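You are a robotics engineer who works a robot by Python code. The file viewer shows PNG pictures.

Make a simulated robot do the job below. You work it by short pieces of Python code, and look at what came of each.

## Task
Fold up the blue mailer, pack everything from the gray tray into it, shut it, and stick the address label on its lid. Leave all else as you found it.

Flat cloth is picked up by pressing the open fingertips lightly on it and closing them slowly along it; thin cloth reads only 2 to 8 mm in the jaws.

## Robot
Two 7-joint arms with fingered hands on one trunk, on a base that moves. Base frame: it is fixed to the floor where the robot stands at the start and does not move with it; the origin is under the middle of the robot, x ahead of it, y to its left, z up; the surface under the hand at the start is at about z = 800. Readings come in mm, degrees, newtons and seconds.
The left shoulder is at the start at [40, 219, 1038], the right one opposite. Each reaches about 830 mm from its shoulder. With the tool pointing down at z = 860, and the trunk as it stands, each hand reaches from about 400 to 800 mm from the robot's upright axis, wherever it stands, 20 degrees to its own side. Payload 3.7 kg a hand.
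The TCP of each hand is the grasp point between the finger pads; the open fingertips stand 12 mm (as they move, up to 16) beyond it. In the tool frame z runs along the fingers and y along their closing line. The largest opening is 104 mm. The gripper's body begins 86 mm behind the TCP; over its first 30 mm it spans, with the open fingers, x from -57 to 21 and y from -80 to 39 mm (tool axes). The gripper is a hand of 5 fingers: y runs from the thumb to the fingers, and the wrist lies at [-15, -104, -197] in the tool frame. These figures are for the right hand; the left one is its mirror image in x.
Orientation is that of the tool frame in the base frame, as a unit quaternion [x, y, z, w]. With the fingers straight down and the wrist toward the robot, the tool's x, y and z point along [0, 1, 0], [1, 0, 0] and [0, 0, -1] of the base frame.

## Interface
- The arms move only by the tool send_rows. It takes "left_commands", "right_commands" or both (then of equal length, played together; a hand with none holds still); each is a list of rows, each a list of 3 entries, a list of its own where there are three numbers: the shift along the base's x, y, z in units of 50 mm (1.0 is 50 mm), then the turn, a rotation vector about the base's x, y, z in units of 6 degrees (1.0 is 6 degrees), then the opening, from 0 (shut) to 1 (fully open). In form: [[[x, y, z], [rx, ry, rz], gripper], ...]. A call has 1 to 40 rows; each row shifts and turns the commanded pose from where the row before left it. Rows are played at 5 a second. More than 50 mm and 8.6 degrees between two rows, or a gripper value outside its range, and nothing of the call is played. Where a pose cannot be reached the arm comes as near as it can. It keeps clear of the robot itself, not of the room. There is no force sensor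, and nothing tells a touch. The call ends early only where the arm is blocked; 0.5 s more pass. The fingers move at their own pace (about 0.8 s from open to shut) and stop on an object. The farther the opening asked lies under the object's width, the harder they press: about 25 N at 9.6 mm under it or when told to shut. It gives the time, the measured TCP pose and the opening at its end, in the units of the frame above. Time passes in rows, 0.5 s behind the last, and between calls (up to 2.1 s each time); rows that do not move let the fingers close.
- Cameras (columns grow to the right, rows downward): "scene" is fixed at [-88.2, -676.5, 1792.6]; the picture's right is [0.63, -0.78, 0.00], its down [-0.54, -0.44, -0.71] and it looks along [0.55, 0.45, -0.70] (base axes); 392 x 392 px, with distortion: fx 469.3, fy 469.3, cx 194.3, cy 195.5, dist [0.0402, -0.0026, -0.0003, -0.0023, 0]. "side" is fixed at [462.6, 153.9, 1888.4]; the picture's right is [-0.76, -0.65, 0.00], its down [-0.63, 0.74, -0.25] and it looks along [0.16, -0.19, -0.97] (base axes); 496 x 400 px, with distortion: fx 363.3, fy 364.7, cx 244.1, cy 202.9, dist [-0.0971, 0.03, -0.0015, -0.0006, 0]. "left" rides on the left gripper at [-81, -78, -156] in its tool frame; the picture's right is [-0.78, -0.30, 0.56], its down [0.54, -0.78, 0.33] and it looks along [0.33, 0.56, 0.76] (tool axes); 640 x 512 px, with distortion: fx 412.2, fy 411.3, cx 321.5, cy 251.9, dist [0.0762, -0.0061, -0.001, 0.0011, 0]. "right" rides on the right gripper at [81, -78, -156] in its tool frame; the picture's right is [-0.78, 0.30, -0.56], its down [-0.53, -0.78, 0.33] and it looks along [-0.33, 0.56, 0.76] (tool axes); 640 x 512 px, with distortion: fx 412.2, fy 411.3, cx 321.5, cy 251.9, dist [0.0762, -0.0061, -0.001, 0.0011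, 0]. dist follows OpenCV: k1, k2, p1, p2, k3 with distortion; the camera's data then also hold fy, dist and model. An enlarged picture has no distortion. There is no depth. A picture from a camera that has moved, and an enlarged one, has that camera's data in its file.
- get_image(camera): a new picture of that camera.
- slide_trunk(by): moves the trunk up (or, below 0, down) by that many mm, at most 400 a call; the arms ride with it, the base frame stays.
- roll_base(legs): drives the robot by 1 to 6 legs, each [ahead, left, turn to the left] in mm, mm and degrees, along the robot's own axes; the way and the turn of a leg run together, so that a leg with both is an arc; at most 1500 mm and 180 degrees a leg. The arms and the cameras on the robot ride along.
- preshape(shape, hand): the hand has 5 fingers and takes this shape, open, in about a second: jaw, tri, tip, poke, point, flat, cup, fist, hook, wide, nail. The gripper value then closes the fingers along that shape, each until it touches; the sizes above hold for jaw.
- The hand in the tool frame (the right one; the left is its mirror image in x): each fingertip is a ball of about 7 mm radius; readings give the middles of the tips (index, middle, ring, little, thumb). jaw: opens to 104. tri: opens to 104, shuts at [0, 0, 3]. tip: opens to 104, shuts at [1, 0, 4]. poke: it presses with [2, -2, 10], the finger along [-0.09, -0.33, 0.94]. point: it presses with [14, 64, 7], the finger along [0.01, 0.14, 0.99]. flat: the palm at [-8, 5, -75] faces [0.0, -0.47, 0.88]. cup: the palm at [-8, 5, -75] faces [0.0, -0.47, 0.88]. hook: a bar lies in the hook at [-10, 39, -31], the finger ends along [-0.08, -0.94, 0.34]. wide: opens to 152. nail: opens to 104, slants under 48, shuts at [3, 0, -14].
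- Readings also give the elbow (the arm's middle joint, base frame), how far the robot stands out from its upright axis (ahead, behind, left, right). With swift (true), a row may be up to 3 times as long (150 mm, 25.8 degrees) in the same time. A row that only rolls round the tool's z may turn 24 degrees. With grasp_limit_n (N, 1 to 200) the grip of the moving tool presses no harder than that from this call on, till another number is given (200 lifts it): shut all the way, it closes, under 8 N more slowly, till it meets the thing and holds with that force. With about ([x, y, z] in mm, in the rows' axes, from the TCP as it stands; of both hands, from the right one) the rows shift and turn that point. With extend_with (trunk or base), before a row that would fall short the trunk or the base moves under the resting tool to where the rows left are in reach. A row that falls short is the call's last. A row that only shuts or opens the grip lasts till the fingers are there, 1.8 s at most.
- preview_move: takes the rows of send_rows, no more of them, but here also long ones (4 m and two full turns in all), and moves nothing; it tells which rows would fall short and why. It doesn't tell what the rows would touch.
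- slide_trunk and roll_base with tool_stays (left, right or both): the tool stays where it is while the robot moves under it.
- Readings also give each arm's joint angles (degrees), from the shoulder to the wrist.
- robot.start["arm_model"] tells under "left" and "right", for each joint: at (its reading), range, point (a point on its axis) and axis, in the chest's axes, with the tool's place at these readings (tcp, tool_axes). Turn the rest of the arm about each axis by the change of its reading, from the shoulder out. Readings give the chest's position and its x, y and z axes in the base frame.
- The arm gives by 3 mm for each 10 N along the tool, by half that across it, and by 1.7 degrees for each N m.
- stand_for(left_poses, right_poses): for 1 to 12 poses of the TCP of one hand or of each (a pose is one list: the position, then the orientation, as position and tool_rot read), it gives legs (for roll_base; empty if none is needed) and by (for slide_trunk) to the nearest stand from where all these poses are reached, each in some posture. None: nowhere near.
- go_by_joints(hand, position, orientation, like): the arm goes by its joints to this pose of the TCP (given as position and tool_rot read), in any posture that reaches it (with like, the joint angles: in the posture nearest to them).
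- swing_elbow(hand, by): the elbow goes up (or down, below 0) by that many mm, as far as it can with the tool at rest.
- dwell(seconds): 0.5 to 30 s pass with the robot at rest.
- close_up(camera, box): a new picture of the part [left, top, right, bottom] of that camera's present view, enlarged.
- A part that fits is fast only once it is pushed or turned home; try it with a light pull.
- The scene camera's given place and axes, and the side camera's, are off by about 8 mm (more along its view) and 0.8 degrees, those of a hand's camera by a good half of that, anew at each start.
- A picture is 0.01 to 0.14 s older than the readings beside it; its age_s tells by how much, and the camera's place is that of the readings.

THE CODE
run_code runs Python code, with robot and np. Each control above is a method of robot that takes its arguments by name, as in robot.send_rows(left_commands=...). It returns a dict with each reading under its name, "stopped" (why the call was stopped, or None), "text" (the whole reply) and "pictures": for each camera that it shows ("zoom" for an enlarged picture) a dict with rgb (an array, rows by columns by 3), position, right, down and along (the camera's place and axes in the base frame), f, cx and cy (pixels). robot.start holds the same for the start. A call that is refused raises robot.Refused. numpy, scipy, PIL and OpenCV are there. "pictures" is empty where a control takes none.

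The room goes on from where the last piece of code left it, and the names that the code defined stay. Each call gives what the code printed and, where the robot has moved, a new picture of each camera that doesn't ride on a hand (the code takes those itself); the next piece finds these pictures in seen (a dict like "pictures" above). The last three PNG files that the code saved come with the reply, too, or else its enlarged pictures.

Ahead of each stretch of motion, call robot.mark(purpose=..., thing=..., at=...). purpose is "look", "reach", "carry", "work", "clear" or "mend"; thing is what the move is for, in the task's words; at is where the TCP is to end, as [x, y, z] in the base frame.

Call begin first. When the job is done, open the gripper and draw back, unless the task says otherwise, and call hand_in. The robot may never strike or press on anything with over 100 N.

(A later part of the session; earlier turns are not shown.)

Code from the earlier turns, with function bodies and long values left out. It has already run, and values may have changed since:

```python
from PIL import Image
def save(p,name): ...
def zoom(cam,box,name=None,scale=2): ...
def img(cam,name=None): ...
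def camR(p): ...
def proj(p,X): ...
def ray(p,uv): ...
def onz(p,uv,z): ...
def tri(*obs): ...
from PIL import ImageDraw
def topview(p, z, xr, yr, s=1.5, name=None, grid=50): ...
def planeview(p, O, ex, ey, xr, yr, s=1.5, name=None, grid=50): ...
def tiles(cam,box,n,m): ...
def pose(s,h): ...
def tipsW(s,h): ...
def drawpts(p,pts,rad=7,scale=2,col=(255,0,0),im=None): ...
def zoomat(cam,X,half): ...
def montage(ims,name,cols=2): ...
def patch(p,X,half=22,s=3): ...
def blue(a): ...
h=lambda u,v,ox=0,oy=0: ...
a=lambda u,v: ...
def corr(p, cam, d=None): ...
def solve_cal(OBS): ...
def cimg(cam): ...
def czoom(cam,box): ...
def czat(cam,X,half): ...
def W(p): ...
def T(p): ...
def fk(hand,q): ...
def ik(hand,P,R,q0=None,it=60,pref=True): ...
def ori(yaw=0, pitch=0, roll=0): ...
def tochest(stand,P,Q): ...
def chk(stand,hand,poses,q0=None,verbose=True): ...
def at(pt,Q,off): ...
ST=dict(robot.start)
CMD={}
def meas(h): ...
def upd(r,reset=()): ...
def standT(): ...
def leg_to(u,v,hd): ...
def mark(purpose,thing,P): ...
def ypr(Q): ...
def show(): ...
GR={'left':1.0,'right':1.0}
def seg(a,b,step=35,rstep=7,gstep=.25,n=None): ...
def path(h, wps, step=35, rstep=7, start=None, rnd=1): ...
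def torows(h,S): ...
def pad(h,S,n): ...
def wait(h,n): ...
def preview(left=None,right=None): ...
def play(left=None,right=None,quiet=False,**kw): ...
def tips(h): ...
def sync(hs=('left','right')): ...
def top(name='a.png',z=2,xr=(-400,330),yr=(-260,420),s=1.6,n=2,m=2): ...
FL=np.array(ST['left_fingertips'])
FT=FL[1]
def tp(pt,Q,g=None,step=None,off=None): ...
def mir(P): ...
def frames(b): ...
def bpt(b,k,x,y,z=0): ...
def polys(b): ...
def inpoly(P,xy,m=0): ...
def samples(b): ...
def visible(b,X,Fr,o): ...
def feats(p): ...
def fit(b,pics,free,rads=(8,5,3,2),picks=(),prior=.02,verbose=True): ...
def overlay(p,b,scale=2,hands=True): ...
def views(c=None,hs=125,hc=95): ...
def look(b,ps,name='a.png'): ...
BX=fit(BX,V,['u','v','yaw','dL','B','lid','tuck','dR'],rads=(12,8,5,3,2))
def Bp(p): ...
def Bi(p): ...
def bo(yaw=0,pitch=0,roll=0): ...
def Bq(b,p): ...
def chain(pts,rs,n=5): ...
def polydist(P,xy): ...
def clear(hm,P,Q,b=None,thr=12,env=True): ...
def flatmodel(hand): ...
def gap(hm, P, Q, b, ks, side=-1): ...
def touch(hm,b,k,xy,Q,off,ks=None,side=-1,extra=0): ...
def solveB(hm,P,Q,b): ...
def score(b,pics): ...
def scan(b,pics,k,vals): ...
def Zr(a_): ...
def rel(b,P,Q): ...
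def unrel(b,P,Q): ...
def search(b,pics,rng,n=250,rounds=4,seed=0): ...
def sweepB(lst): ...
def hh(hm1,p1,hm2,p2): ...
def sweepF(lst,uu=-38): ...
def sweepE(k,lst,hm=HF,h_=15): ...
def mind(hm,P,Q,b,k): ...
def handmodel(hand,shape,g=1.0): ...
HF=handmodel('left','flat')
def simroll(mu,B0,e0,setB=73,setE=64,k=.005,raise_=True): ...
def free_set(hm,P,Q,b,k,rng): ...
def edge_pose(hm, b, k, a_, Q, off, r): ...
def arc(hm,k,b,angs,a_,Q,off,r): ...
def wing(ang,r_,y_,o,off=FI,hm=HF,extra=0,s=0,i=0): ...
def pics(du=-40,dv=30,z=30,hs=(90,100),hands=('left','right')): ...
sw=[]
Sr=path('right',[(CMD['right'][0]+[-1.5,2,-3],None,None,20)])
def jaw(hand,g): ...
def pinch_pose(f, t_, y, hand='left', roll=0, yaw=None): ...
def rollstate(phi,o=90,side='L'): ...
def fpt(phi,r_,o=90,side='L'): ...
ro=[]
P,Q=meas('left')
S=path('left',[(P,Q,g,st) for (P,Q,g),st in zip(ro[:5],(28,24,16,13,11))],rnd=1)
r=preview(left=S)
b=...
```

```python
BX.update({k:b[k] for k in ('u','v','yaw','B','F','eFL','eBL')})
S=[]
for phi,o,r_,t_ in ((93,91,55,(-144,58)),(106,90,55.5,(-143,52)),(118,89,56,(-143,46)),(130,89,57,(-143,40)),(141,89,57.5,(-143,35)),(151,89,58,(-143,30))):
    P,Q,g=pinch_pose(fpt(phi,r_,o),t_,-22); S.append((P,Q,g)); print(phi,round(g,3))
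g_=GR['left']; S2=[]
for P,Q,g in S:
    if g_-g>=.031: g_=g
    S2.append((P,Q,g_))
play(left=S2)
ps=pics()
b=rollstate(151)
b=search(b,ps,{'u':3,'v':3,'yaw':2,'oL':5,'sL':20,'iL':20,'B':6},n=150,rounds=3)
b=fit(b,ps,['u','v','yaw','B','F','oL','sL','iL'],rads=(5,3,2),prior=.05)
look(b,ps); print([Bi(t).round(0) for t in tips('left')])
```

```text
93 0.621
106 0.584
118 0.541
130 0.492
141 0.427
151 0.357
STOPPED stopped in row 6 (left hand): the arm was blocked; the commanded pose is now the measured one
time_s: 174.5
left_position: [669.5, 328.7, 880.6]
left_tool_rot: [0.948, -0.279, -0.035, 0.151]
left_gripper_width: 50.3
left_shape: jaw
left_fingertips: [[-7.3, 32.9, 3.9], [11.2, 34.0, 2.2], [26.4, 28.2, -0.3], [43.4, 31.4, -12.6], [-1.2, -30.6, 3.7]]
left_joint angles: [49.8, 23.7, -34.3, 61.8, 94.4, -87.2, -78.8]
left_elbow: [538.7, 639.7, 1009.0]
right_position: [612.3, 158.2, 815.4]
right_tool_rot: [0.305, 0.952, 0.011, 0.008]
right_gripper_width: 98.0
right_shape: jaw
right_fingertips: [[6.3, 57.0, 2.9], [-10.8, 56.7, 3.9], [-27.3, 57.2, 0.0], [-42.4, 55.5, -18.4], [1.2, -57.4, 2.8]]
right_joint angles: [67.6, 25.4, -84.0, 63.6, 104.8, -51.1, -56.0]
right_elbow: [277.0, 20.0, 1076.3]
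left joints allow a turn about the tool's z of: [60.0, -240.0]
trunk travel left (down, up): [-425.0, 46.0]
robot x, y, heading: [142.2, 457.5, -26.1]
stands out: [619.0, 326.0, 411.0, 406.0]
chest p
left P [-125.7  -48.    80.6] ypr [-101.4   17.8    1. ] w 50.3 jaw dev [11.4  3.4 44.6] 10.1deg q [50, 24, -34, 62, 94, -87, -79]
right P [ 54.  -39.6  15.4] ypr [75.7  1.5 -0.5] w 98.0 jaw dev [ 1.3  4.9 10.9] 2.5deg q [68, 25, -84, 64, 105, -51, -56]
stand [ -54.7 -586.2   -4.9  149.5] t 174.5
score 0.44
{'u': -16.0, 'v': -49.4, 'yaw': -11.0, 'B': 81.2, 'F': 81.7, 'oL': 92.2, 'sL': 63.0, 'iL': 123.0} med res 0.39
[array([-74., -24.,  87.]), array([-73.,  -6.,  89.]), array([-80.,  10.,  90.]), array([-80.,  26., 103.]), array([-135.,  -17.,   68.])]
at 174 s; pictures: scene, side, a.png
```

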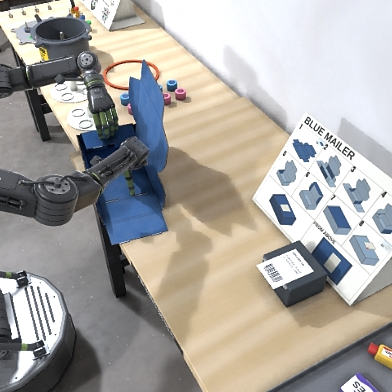

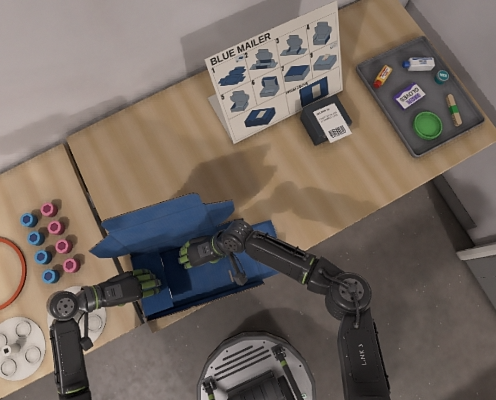

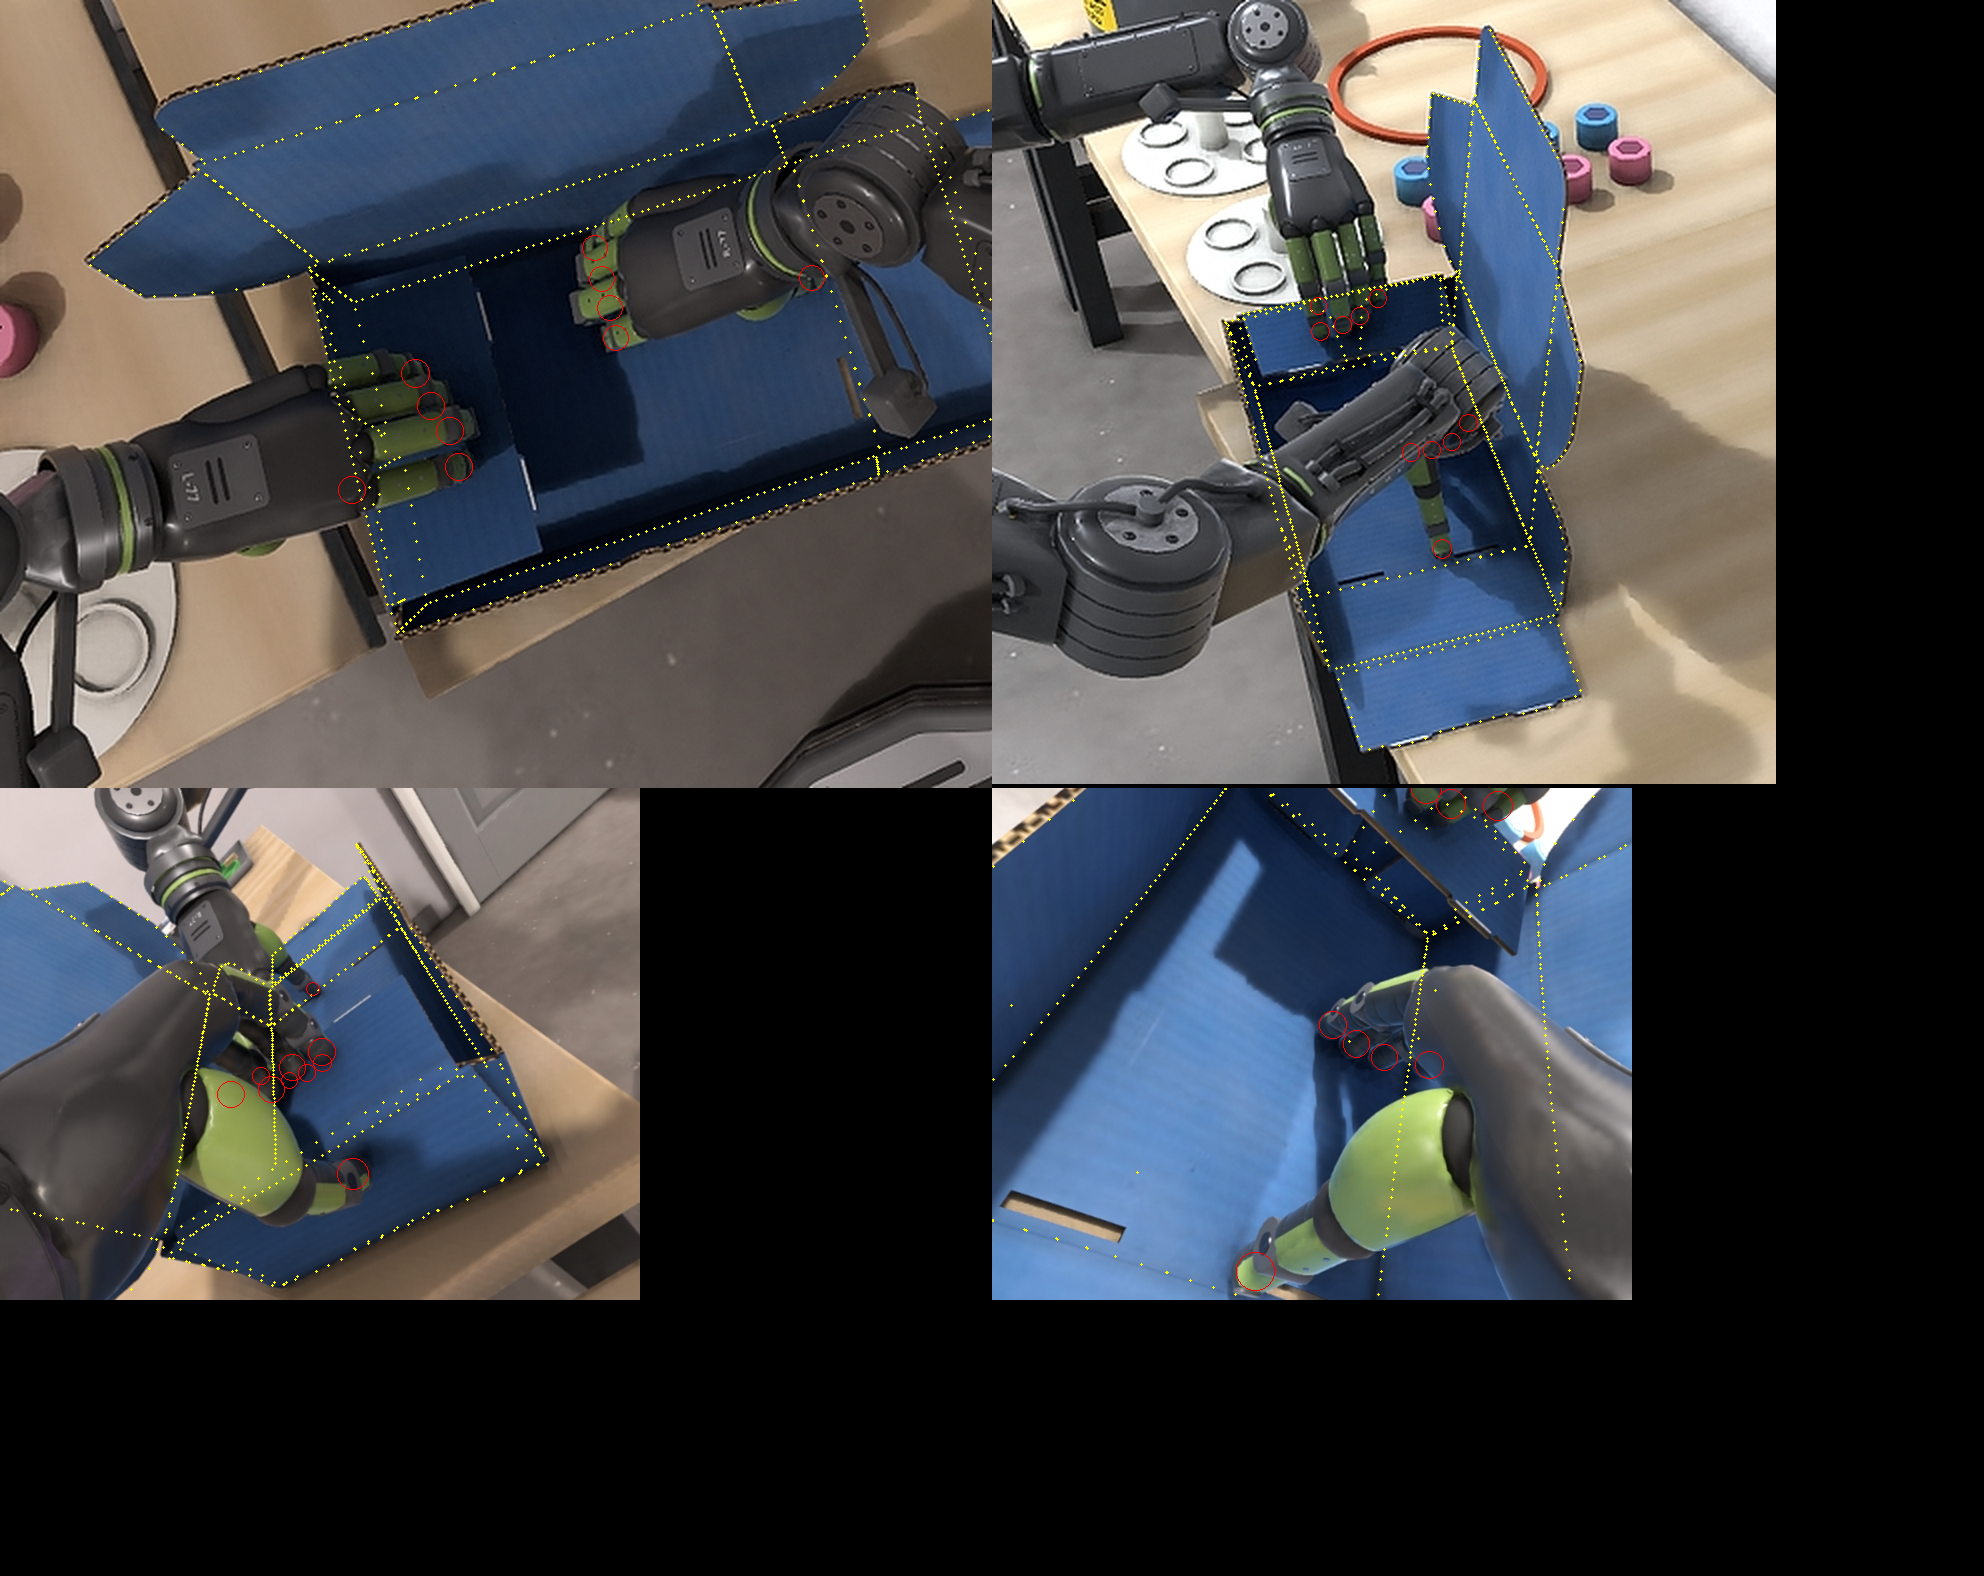

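```python
print(ST['text'][-900:])
CMD['left']=meas('left')
b=dict(b); b.update(sL=50,iL=42)
b=search(b,ps,{'sL':30,'iL':30},n=150,rounds=3)
b=fit(b,ps,['u','v','yaw','z','rx','ry','B','F','oL','sL','iL'],rads=(5,3,2),prior=.05)
def enh(p,gam=.55):
    x=p['rgb'].astype(float)/255; return {**p,'rgb':(255*x**gam).astype(np.uint8)}
z1=czoom('right',[260,0,600,200]); z2=czoom('left',[330,150,600,420]); z3=czat('side',W(Bp([-110,0,70])),42); z4=czat('scene',W(Bp([-110,0,60])),48)
montage([Image.fromarray(enh(z)['rgb']).resize((z['rgb'].shape[1]*(2 if z['cam'] in('side','scene') else 3)//(1 if z['cam'] in('side','scene') else 2),z['rgb'].shape[0]*(2 if z['cam'] in('side','scene') else 3)//(1 if z['cam'] in('side','scene') else 2)),Image.LANCZOS) for z in (z1,z2,z3,z4)],'b.png',2)
look(b,ps)
```

```text
, [43.4, 31.4, -12.6], [-1.2, -30.6, 3.7]]
left_joint angles: [49.8, 23.7, -34.3, 61.8, 94.4, -87.2, -78.8]
left_elbow: [538.7, 639.7, 1009.0]
right_position: [612.3, 158.2, 815.4]
right_tool_rot: [0.305, 0.952, 0.011, 0.008]
right_gripper_width: 98.0
right_shape: jaw
right_fingertips: [[6.3, 57.0, 2.9], [-10.8, 56.7, 3.9], [-27.3, 57.2, 0.0], [-42.4, 55.5, -18.4], [1.2, -57.4, 2.8]]
right_joint angles: [67.6, 25.4, -84.0, 63.6, 104.8, -51.1, -56.0]
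right_elbow: [277.0, 20.0, 1076.3]
left joints allow a turn about the tool's z of: [60.0, -240.0]
trunk travel left (down, up): [-425.0, 46.0]
robot x, y, heading: [142.2, 457.5, -26.1]
stands out: [619.0, 326.0, 411.0, 406.0]
chest position: [145.1, 459.6, 1187.5]
chest axes: [[0.899, -0.438, -0.002], [0.438, 0.899, -0.0006], [0.0021, -0.0004, 1.0]]
stopped in row 6 (left hand): the arm was blocked; the commanded pose is now the measured one
score 0.46
{'u': -15.7, 'v': -49.6, 'yaw': -10.9, 'z': -0.8, 'rx': 0.3, 'ry': -0.1, 'B': 80.7, 'F': 82.2, 'oL': 92.5, 'sL': 47.1, 'iL': 45.4} med res 0.41
at 174 s; pictures: b.png, a.png
```

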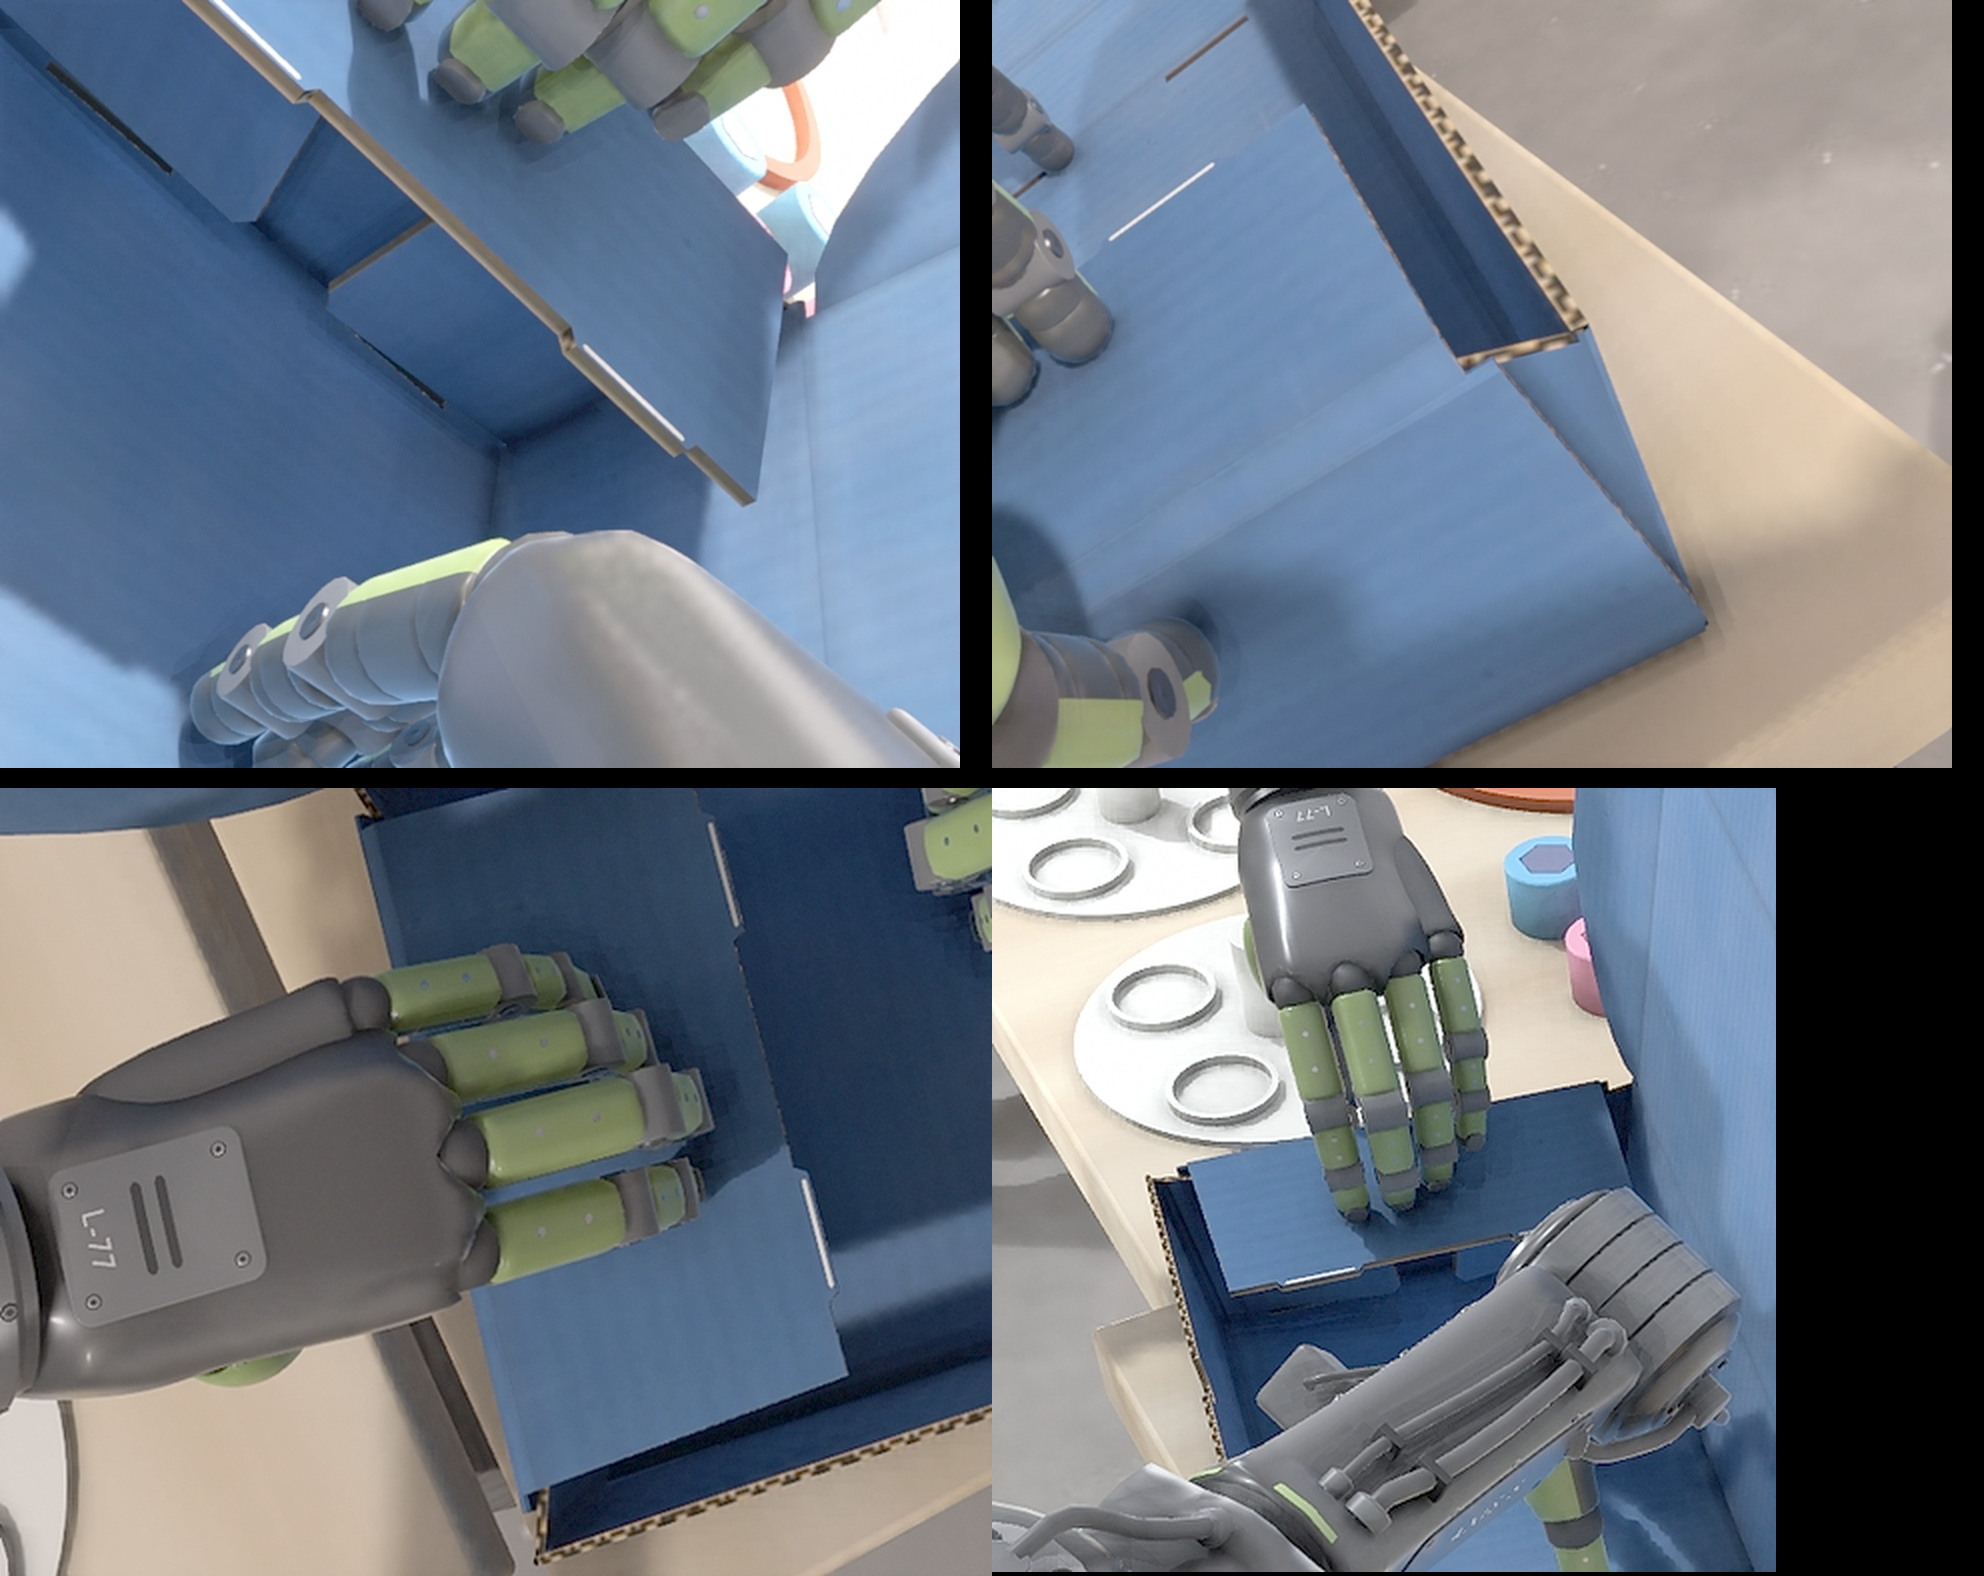

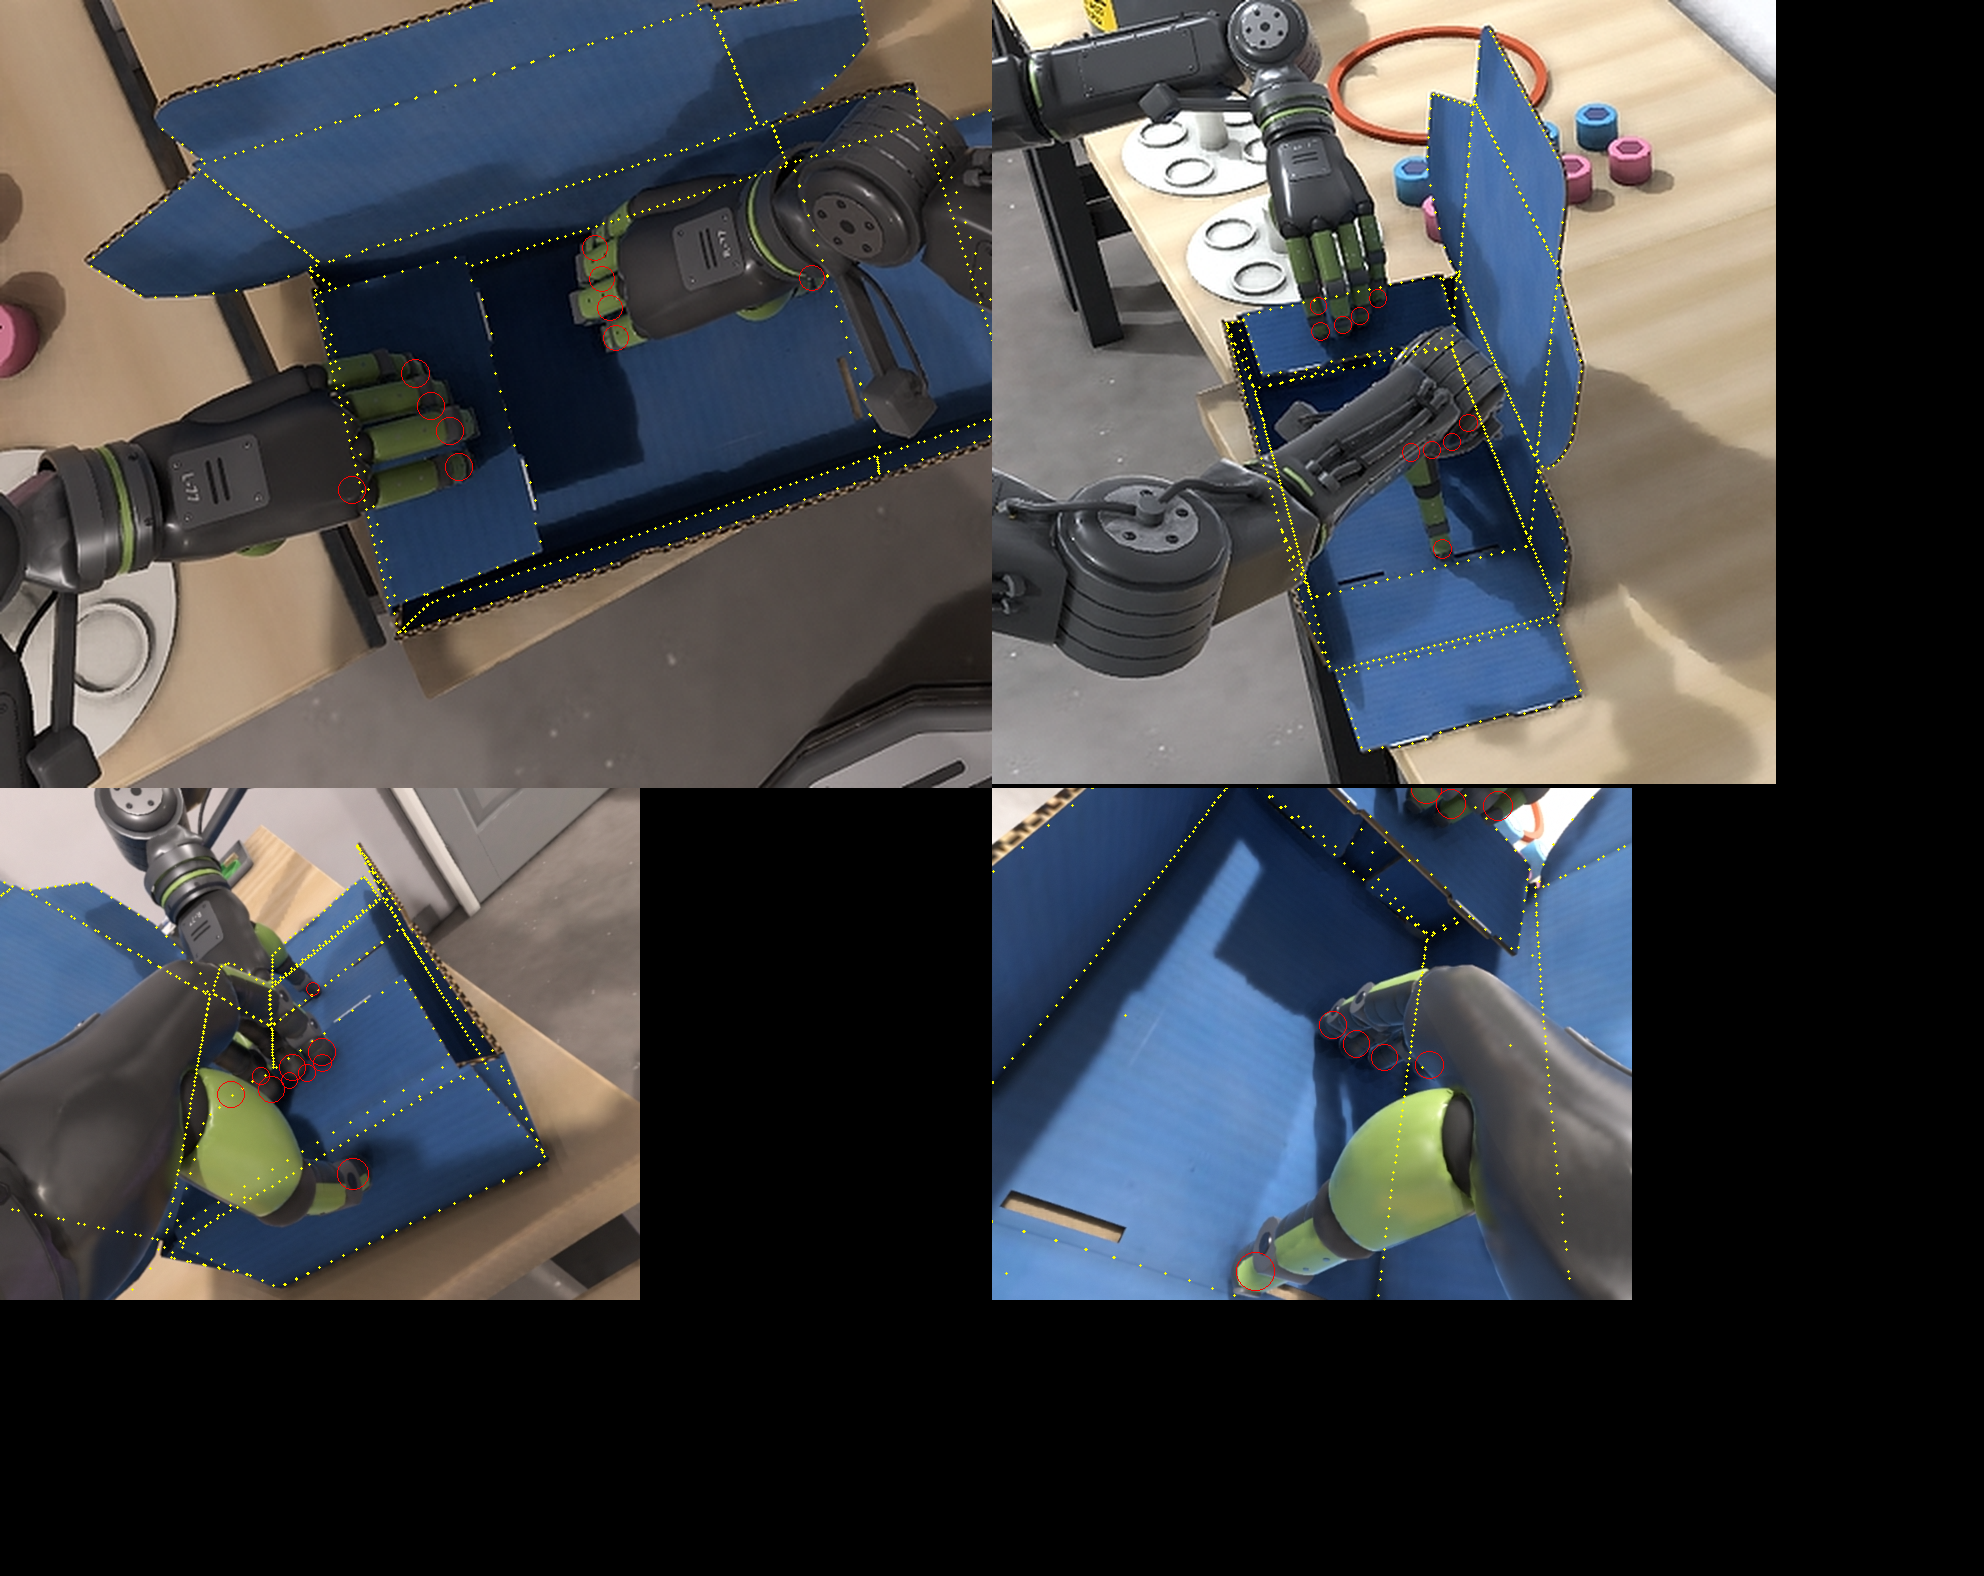

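```python
zs=[enh(z) for z in (z1,z2,z3,z4)]
b.update(z=0,rx=0,ry=0)
for k in ('eFL','eBL'):
    vals=np.arange(86,112,1.); s=[score({**b,k:float(v)},[zs[0],zs[3]]) for v in vals]; print(k,vals[np.argmax(s)],np.round(s,3))
    b[k]=float(vals[np.argmax(s)])
b=fit(b,zs,['u','v','yaw','B','F','oL','sL','iL','eFL','eBL'],rads=(3,2,1.5),prior=.03)
for k,sy in (('eFL',-1),('eBL',1)): print(k,[Bi(bpt(b,k,x,sy*y)).round(1) for x,y in ((-129,161),(-186,157),(-210.5,145),(-210.5,91.5))])
print('H0',Bi(bpt(b,'oL',-210.7,0)).round(1),'H1',Bi(bpt(b,'sL',-217,0)).round(1))
montage([overlay(p,b,2) for p in zs[:2]],'a.png',2); montage([overlay(p,b,2) for p in zs[2:]],'b.png',2)
```

```text
eFL 110.0 [0.166 0.166 0.166 0.167 0.167 0.168 0.168 0.167 0.167 0.166 0.166 0.166
 0.166 0.165 0.163 0.163 0.163 0.164 0.164 0.166 0.167 0.169 0.169 0.169
 0.169 0.168]
eBL 110.0 [0.168 0.17  0.169 0.169 0.168 0.169 0.169 0.169 0.169 0.169 0.169 0.168
 0.168 0.168 0.169 0.169 0.169 0.169 0.168 0.168 0.168 0.168 0.17  0.171
 0.173 0.172]
{'u': -16.5, 'v': -49.4, 'yaw': -10.7, 'B': 81.1, 'F': 81.5, 'oL': 92.7, 'sL': 52.4, 'iL': 40.3, 'eFL': 108.6, 'eBL': 109.3} med res 0.37
eFL [array([-127.5,  -94.6,   75.4]), array([-109.7,  -40.4,   79.5]), array([-102.1,  -15.6,   71. ]), array([-102.1,   -7.7,   18.1])]
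eBL [array([-128.9,  100.1,   75.3]), array([-109.7,   46.5,   79.7]), array([-101.4,   21.8,   71.4]), array([-101.3,   13.6,   18.6])]
H0 [-127.5    2.5   79.9] H1 [-122.4    2.5   83.5]
at 174 s; pictures: b.png
```

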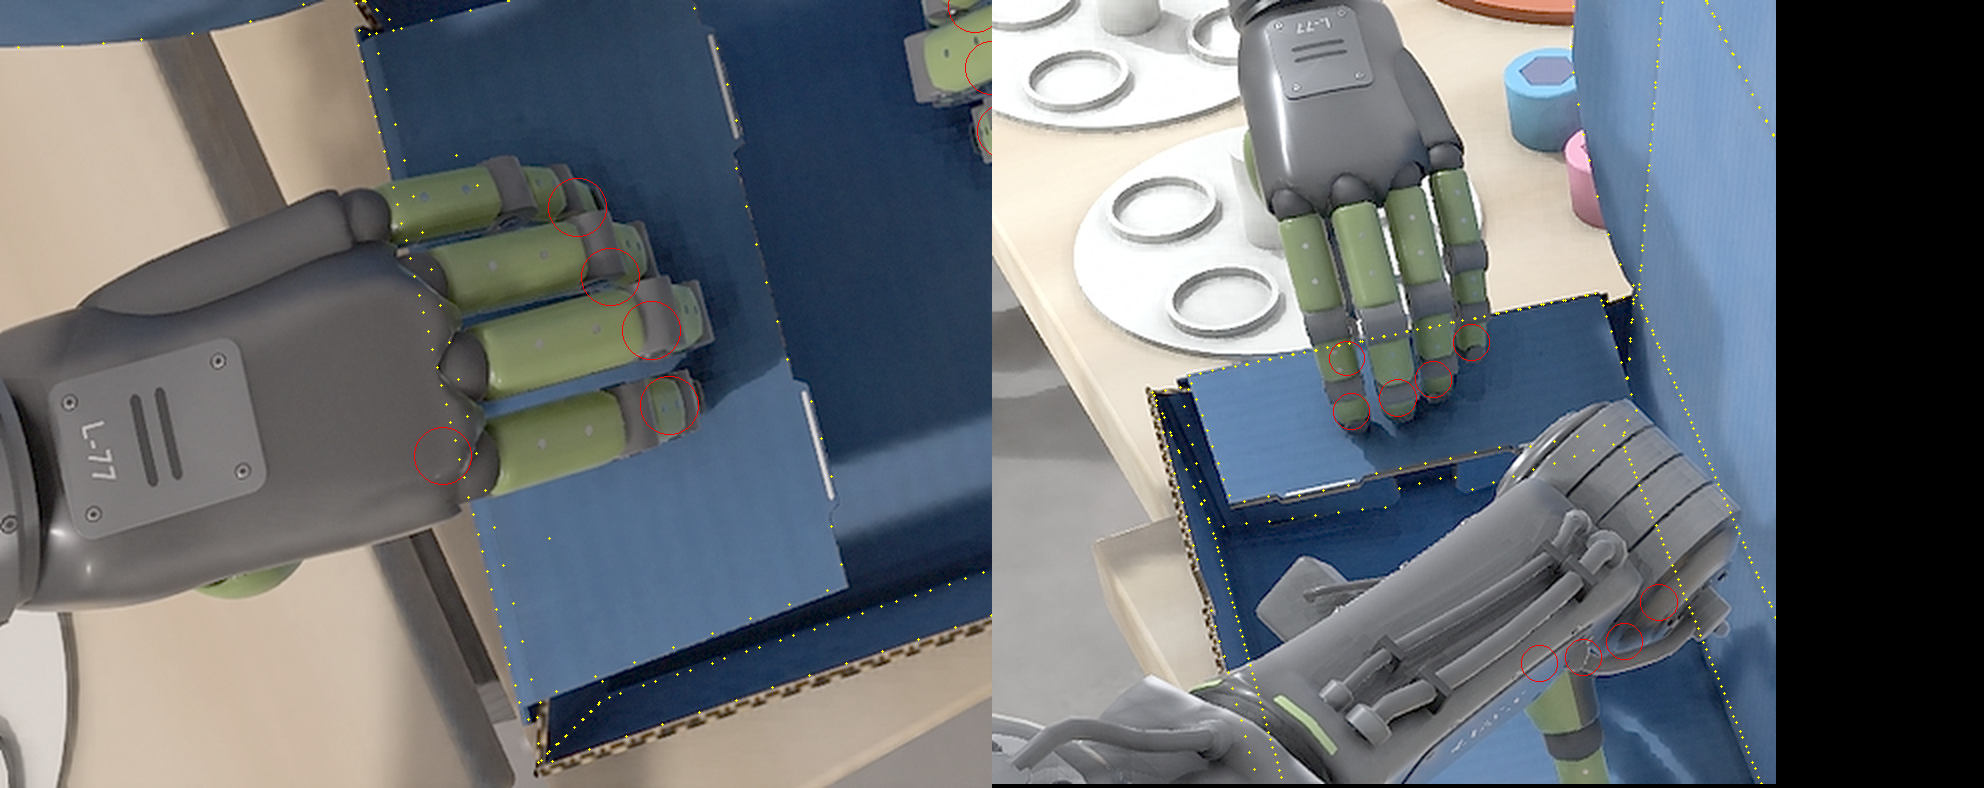

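```python
print(z1['rgb'].shape)
im=Image.fromarray(zs[0]['rgb']).resize((z1['rgb'].shape[1]*3,z1['rgb'].shape[0]*3),Image.LANCZOS); d=ImageDraw.Draw(im)
for e,c in ((90,'red'),(95,'yellow'),(100,'lime'),(105,'cyan')):
    for k,sy in (('eFL',-1),('eBL',1)):
        pts=(proj(z1,W(np.array([bpt({**b,k:e},k,x,sy*y,1.25) for x,y in ((-129,88),(-207,88),(-210.5,91.5),(-210.5,125))])))+.5)*3
        d.line([tuple(p) for p in pts],fill=c,width=1)
im.crop((0,0,1300,1000)).save('a.png')
```

```text
(512, 640, 3)
at 174 s; pictures: a.png
```

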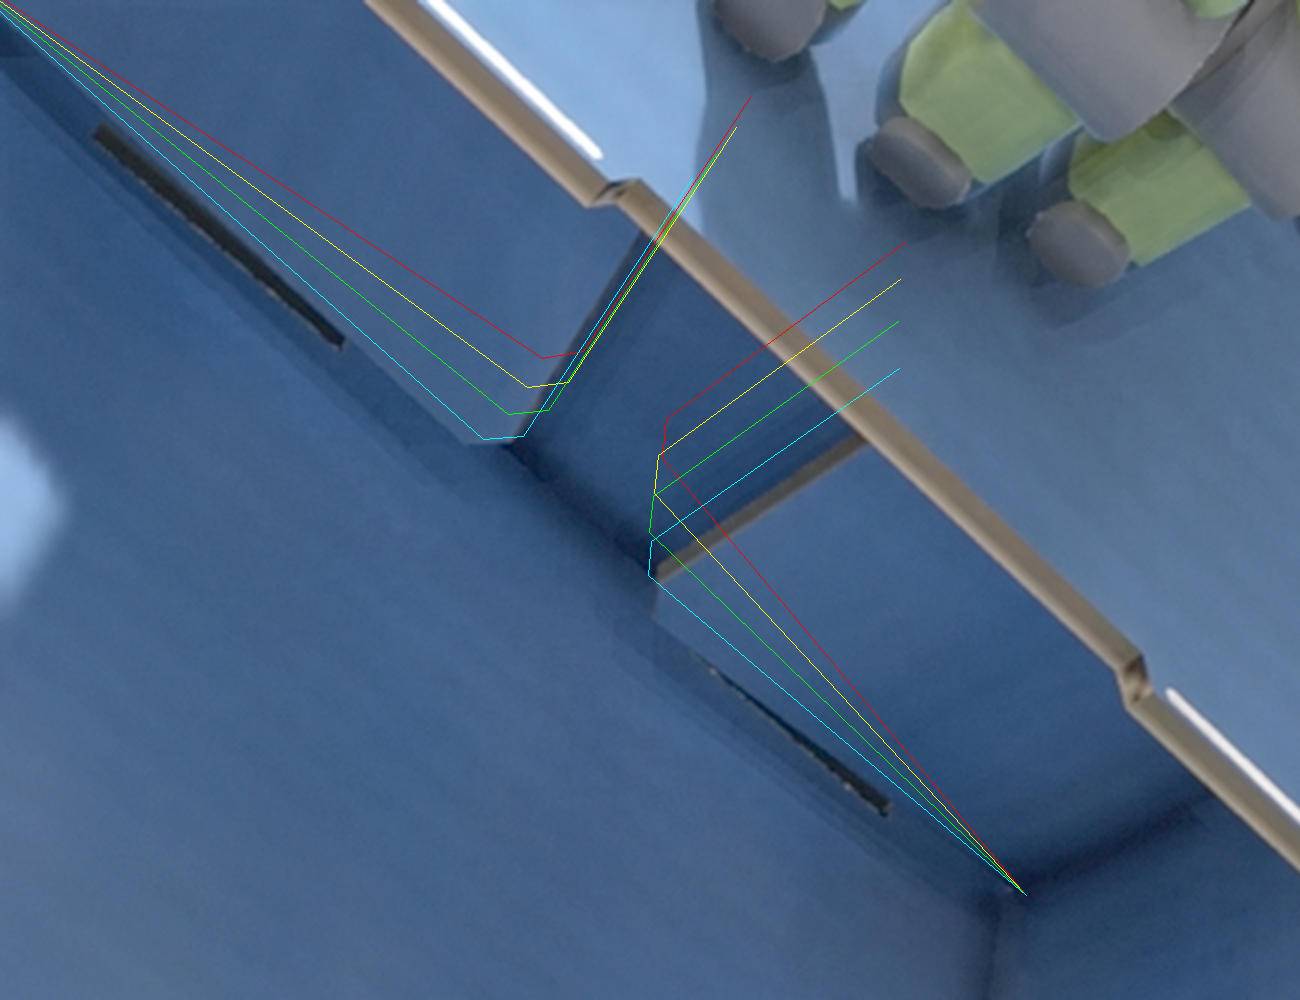

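```python
BX.update(u=-16.0,v=-49.5,yaw=-10.85,B=81,F=81.7,eFL=106.5,eBL=108.5)
GR['left']=50.3/104
sync(('left',))
tl=[Bi(t) for t in tips('left')]; print([t.round(1) for t in tl])
f=tl[1][[0,2]]+[-4,3.5]; t_=tl[4][[0,2]]+[-4.5,1]
P,Q,g=pinch_pose(f,t_,tl[4][1]); print(g,ypr(Q),(P-CMD['left'][0]).round(1))
mark('mend','left inner wall of the mailer',P)
play(left=[(P,Q,g)]*2)
def earpic(b,name='b.png',box=(260,0,600,200),es=((90,'red'),(95,'yellow'),(100,'lime'),(105,'cyan'))):
    z1=czoom('right',list(box)); im=Image.fromarray(enh(z1)['rgb']).resize((1920,1536),Image.LANCZOS); d=ImageDraw.Draw(im)
    for e,c in es:
        for k,sy in (('eFL',-1),('eBL',1)):
            pts=(proj(z1,W(np.array([bpt({**b,k:e},k,x,sy*y,1.25) for x,y in ((-129,88),(-207,88),(-210.5,91.5),(-210.5,125))])))+.5)*3
            d.line([tuple(p) for p in pts],fill=c,width=1)
    im.crop((0,0,1700,1100)).save(name)
ps=pics(); b={**BX,'oL':90,'sL':48,'iL':42}
b=fit(b,ps,['u','v','yaw','B','F','oL','sL','iL'],rads=(4,3,2),prior=.05)
earpic(b); print([Bi(t).round(1) for t in tips('left')])
```

```text
left sync [-2.3 -0.3 -4.9]
[array([-75.5, -26.9,  86.8]), array([-74.8,  -8.5,  89.1]), array([-81. ,   6.8,  90. ]), array([-81.5,  23.5, 103. ]), array([-136. ,  -19.9,   67.7])]
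0.49163731020379725 [-100.8   22.5    0. ] [-0.2  0.1  8.2]
left P [-128.   -48.1   84.5] ypr [-101.    21.    -0.3] w 51.6 jaw dev [0.2 0.2 0.7] 1.6deg q [50, 24, -33, 60, 97, -88, -80]
right P [ 53.7 -40.8  13.2] ypr [75.7  1.2 -0.3] w 92.2 jaw dev [1.  3.7 8.7] 2.2deg q [68, 26, -84, 64, 105, -51, -56]
stand [ -54.9 -586.4   -4.9  150.6] t 176.1
{'u': -16.3, 'v': -49.8, 'yaw': -11.0, 'B': 80.7, 'F': 81.4, 'oL': 89.9, 'sL': 56.1, 'iL': 34.7} med res 0.46
[array([-77.5, -25.8,  92.7]), array([-78.2,  -9.5,  92.6]), array([-78.8,   6.2,  96.1]), array([-81. ,  23.1, 107.4]), array([-141.1,  -20.1,   69.7])]
at 178 s; pictures: scene, side, b.png
```

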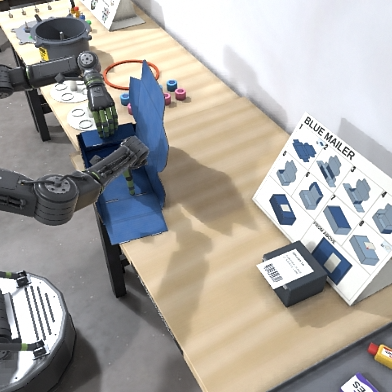

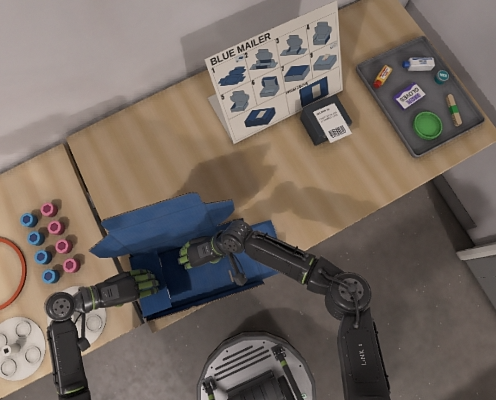

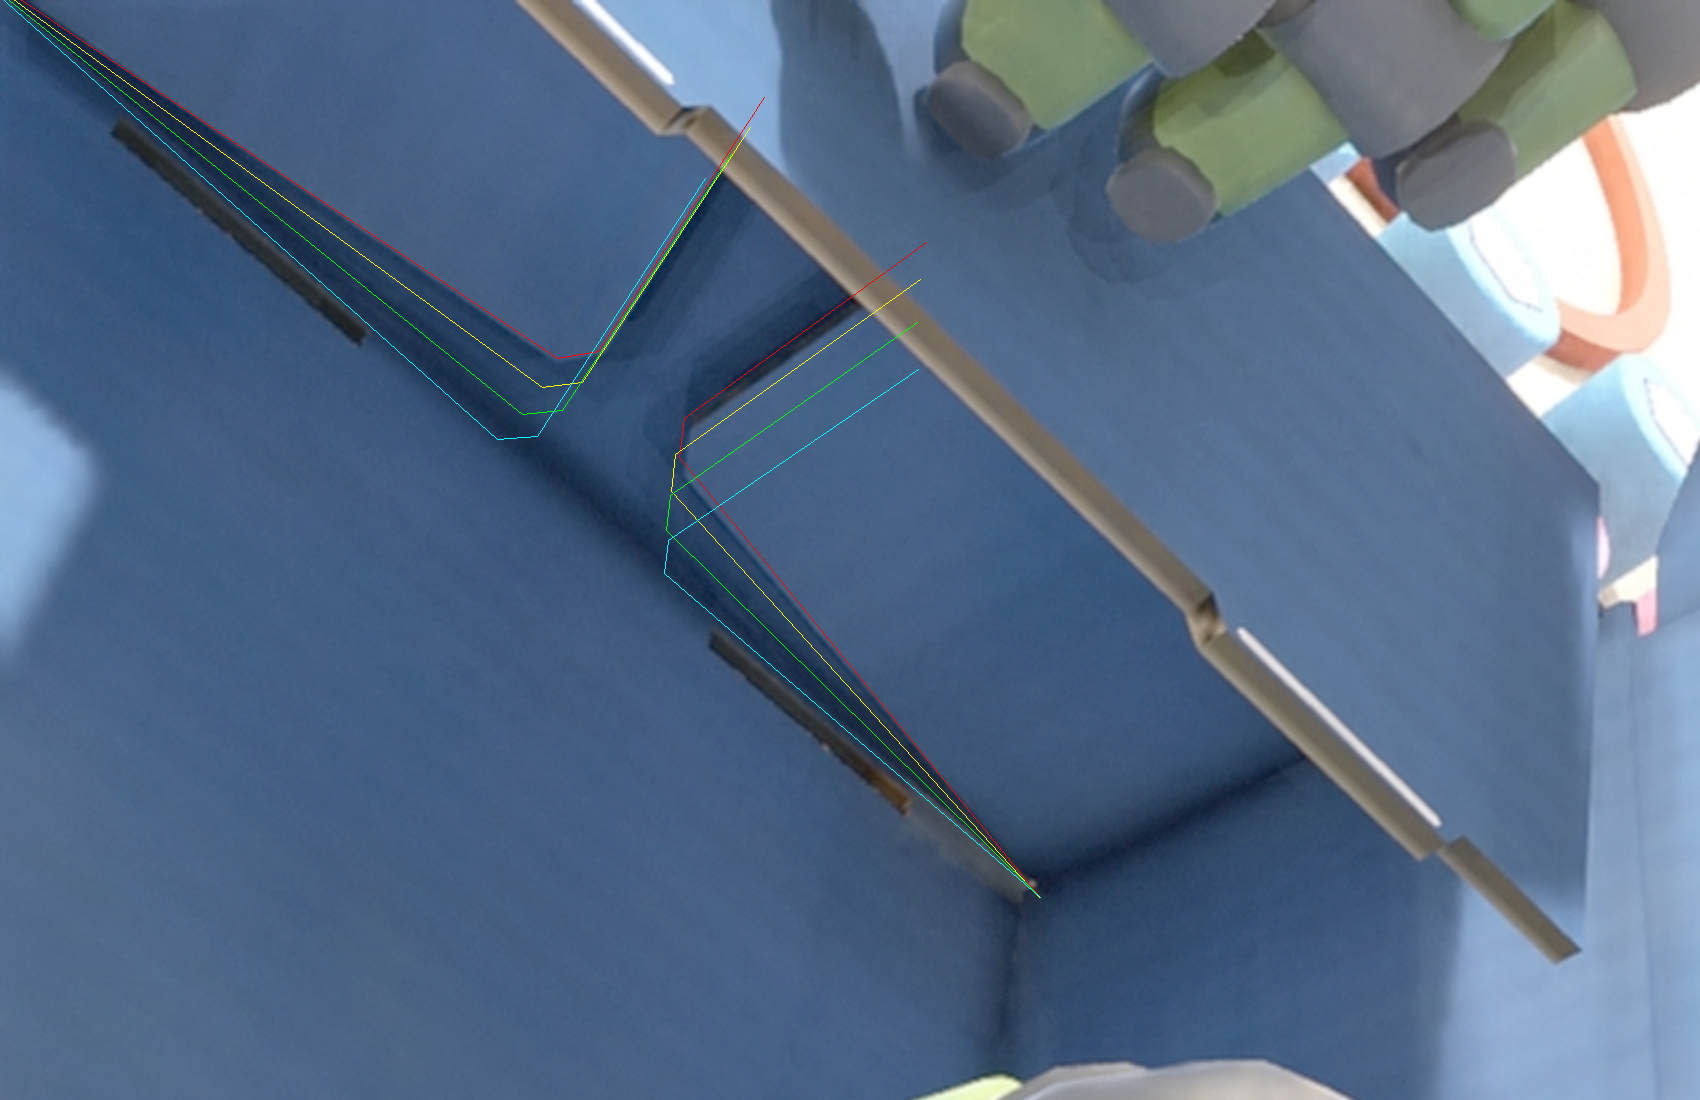

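```python
BX.update({k:b[k] for k in ('u','v','yaw','B','F')}); BX.update(eFL=90.5,eBL=91.5)
def rollstate(phi,o=90,side='L'): 
    s=min(phi/2+10,90); return {**BX,'o'+side:o,'s'+side:s,'i'+side:phi-s}
def rowfor(phi,r_,g,ut,o=89.5,y=-20,side='L'):
    f=fpt(phi,r_,o,side); sep=15+104*g; du=abs(f[0]-ut); dz=np.sqrt(max(sep**2-du**2,0))
    P,Q,g2=pinch_pose(f,(ut,f[1]-dz),y,'left' if side=='L' else 'right'); print(phi,f.round(1),'thumb z %.0f'%(f[1]-dz),ypr(Q),round(g2,3)); return (P,Q,g2)
print(fpt(91,48.6,90))
S=[rowfor(102,47,GR['left'],-141.3),rowfor(114,45.5,.455,-141.3)]
S[0]=(S[0][0],S[0][1],GR['left'])
mark('work','left inner wall of the mailer',S[-1][0])
play(left=S)
ps=pics(); b=rollstate(114)
b=search(b,ps,{'sL':15,'iL':15},n=60,rounds=3)
b=fit(b,ps,['u','v','yaw','B','F','oL','sL','iL'],rads=(4,3,2),prior=.05)
earpic(b); print([Bi(t).round(1) for t in tips('left')])
```

```text
[-78.07142467  90.91891582]
102 [-79.5  81.8] thumb z 58 [-101.    22.2    0. ] 0.492
114 [-81.9  71.9] thumb z 53 [-101.   19.    0.] 0.455
left P [-129.3  -48.2   67.7] ypr [-1.008e+02  1.770e+01 -1.000e-01] w 46.5 jaw dev [ 0.8 -0.1  2. ] 1.3deg q [49, 23, -34, 60, 94, -87, -80]
right P [ 52.4 -40.5  14. ] ypr [75.8  1.2 -0.5] w 90.7 jaw dev [-0.3  3.9  9.5] 2.3deg q [68, 25, -84, 64, 105, -51, -56]
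stand [ -54.9 -586.4   -4.8  149.6] t 179.4
score 0.44
{'u': -16.4, 'v': -49.4, 'yaw': -11.0, 'B': 81.2, 'F': 82.0, 'oL': 90.5, 'sL': 54.9, 'iL': 56.8} med res 0.47
[array([-81.1, -25.7,  73.5]), array([-80. ,  -8.6,  73.2]), array([-85.2,   6.8,  76.1]), array([-86.5,  22.7,  88.2]), array([-138.3,  -20. ,   56. ])]
at 182 s; pictures: scene, side, b.png
```

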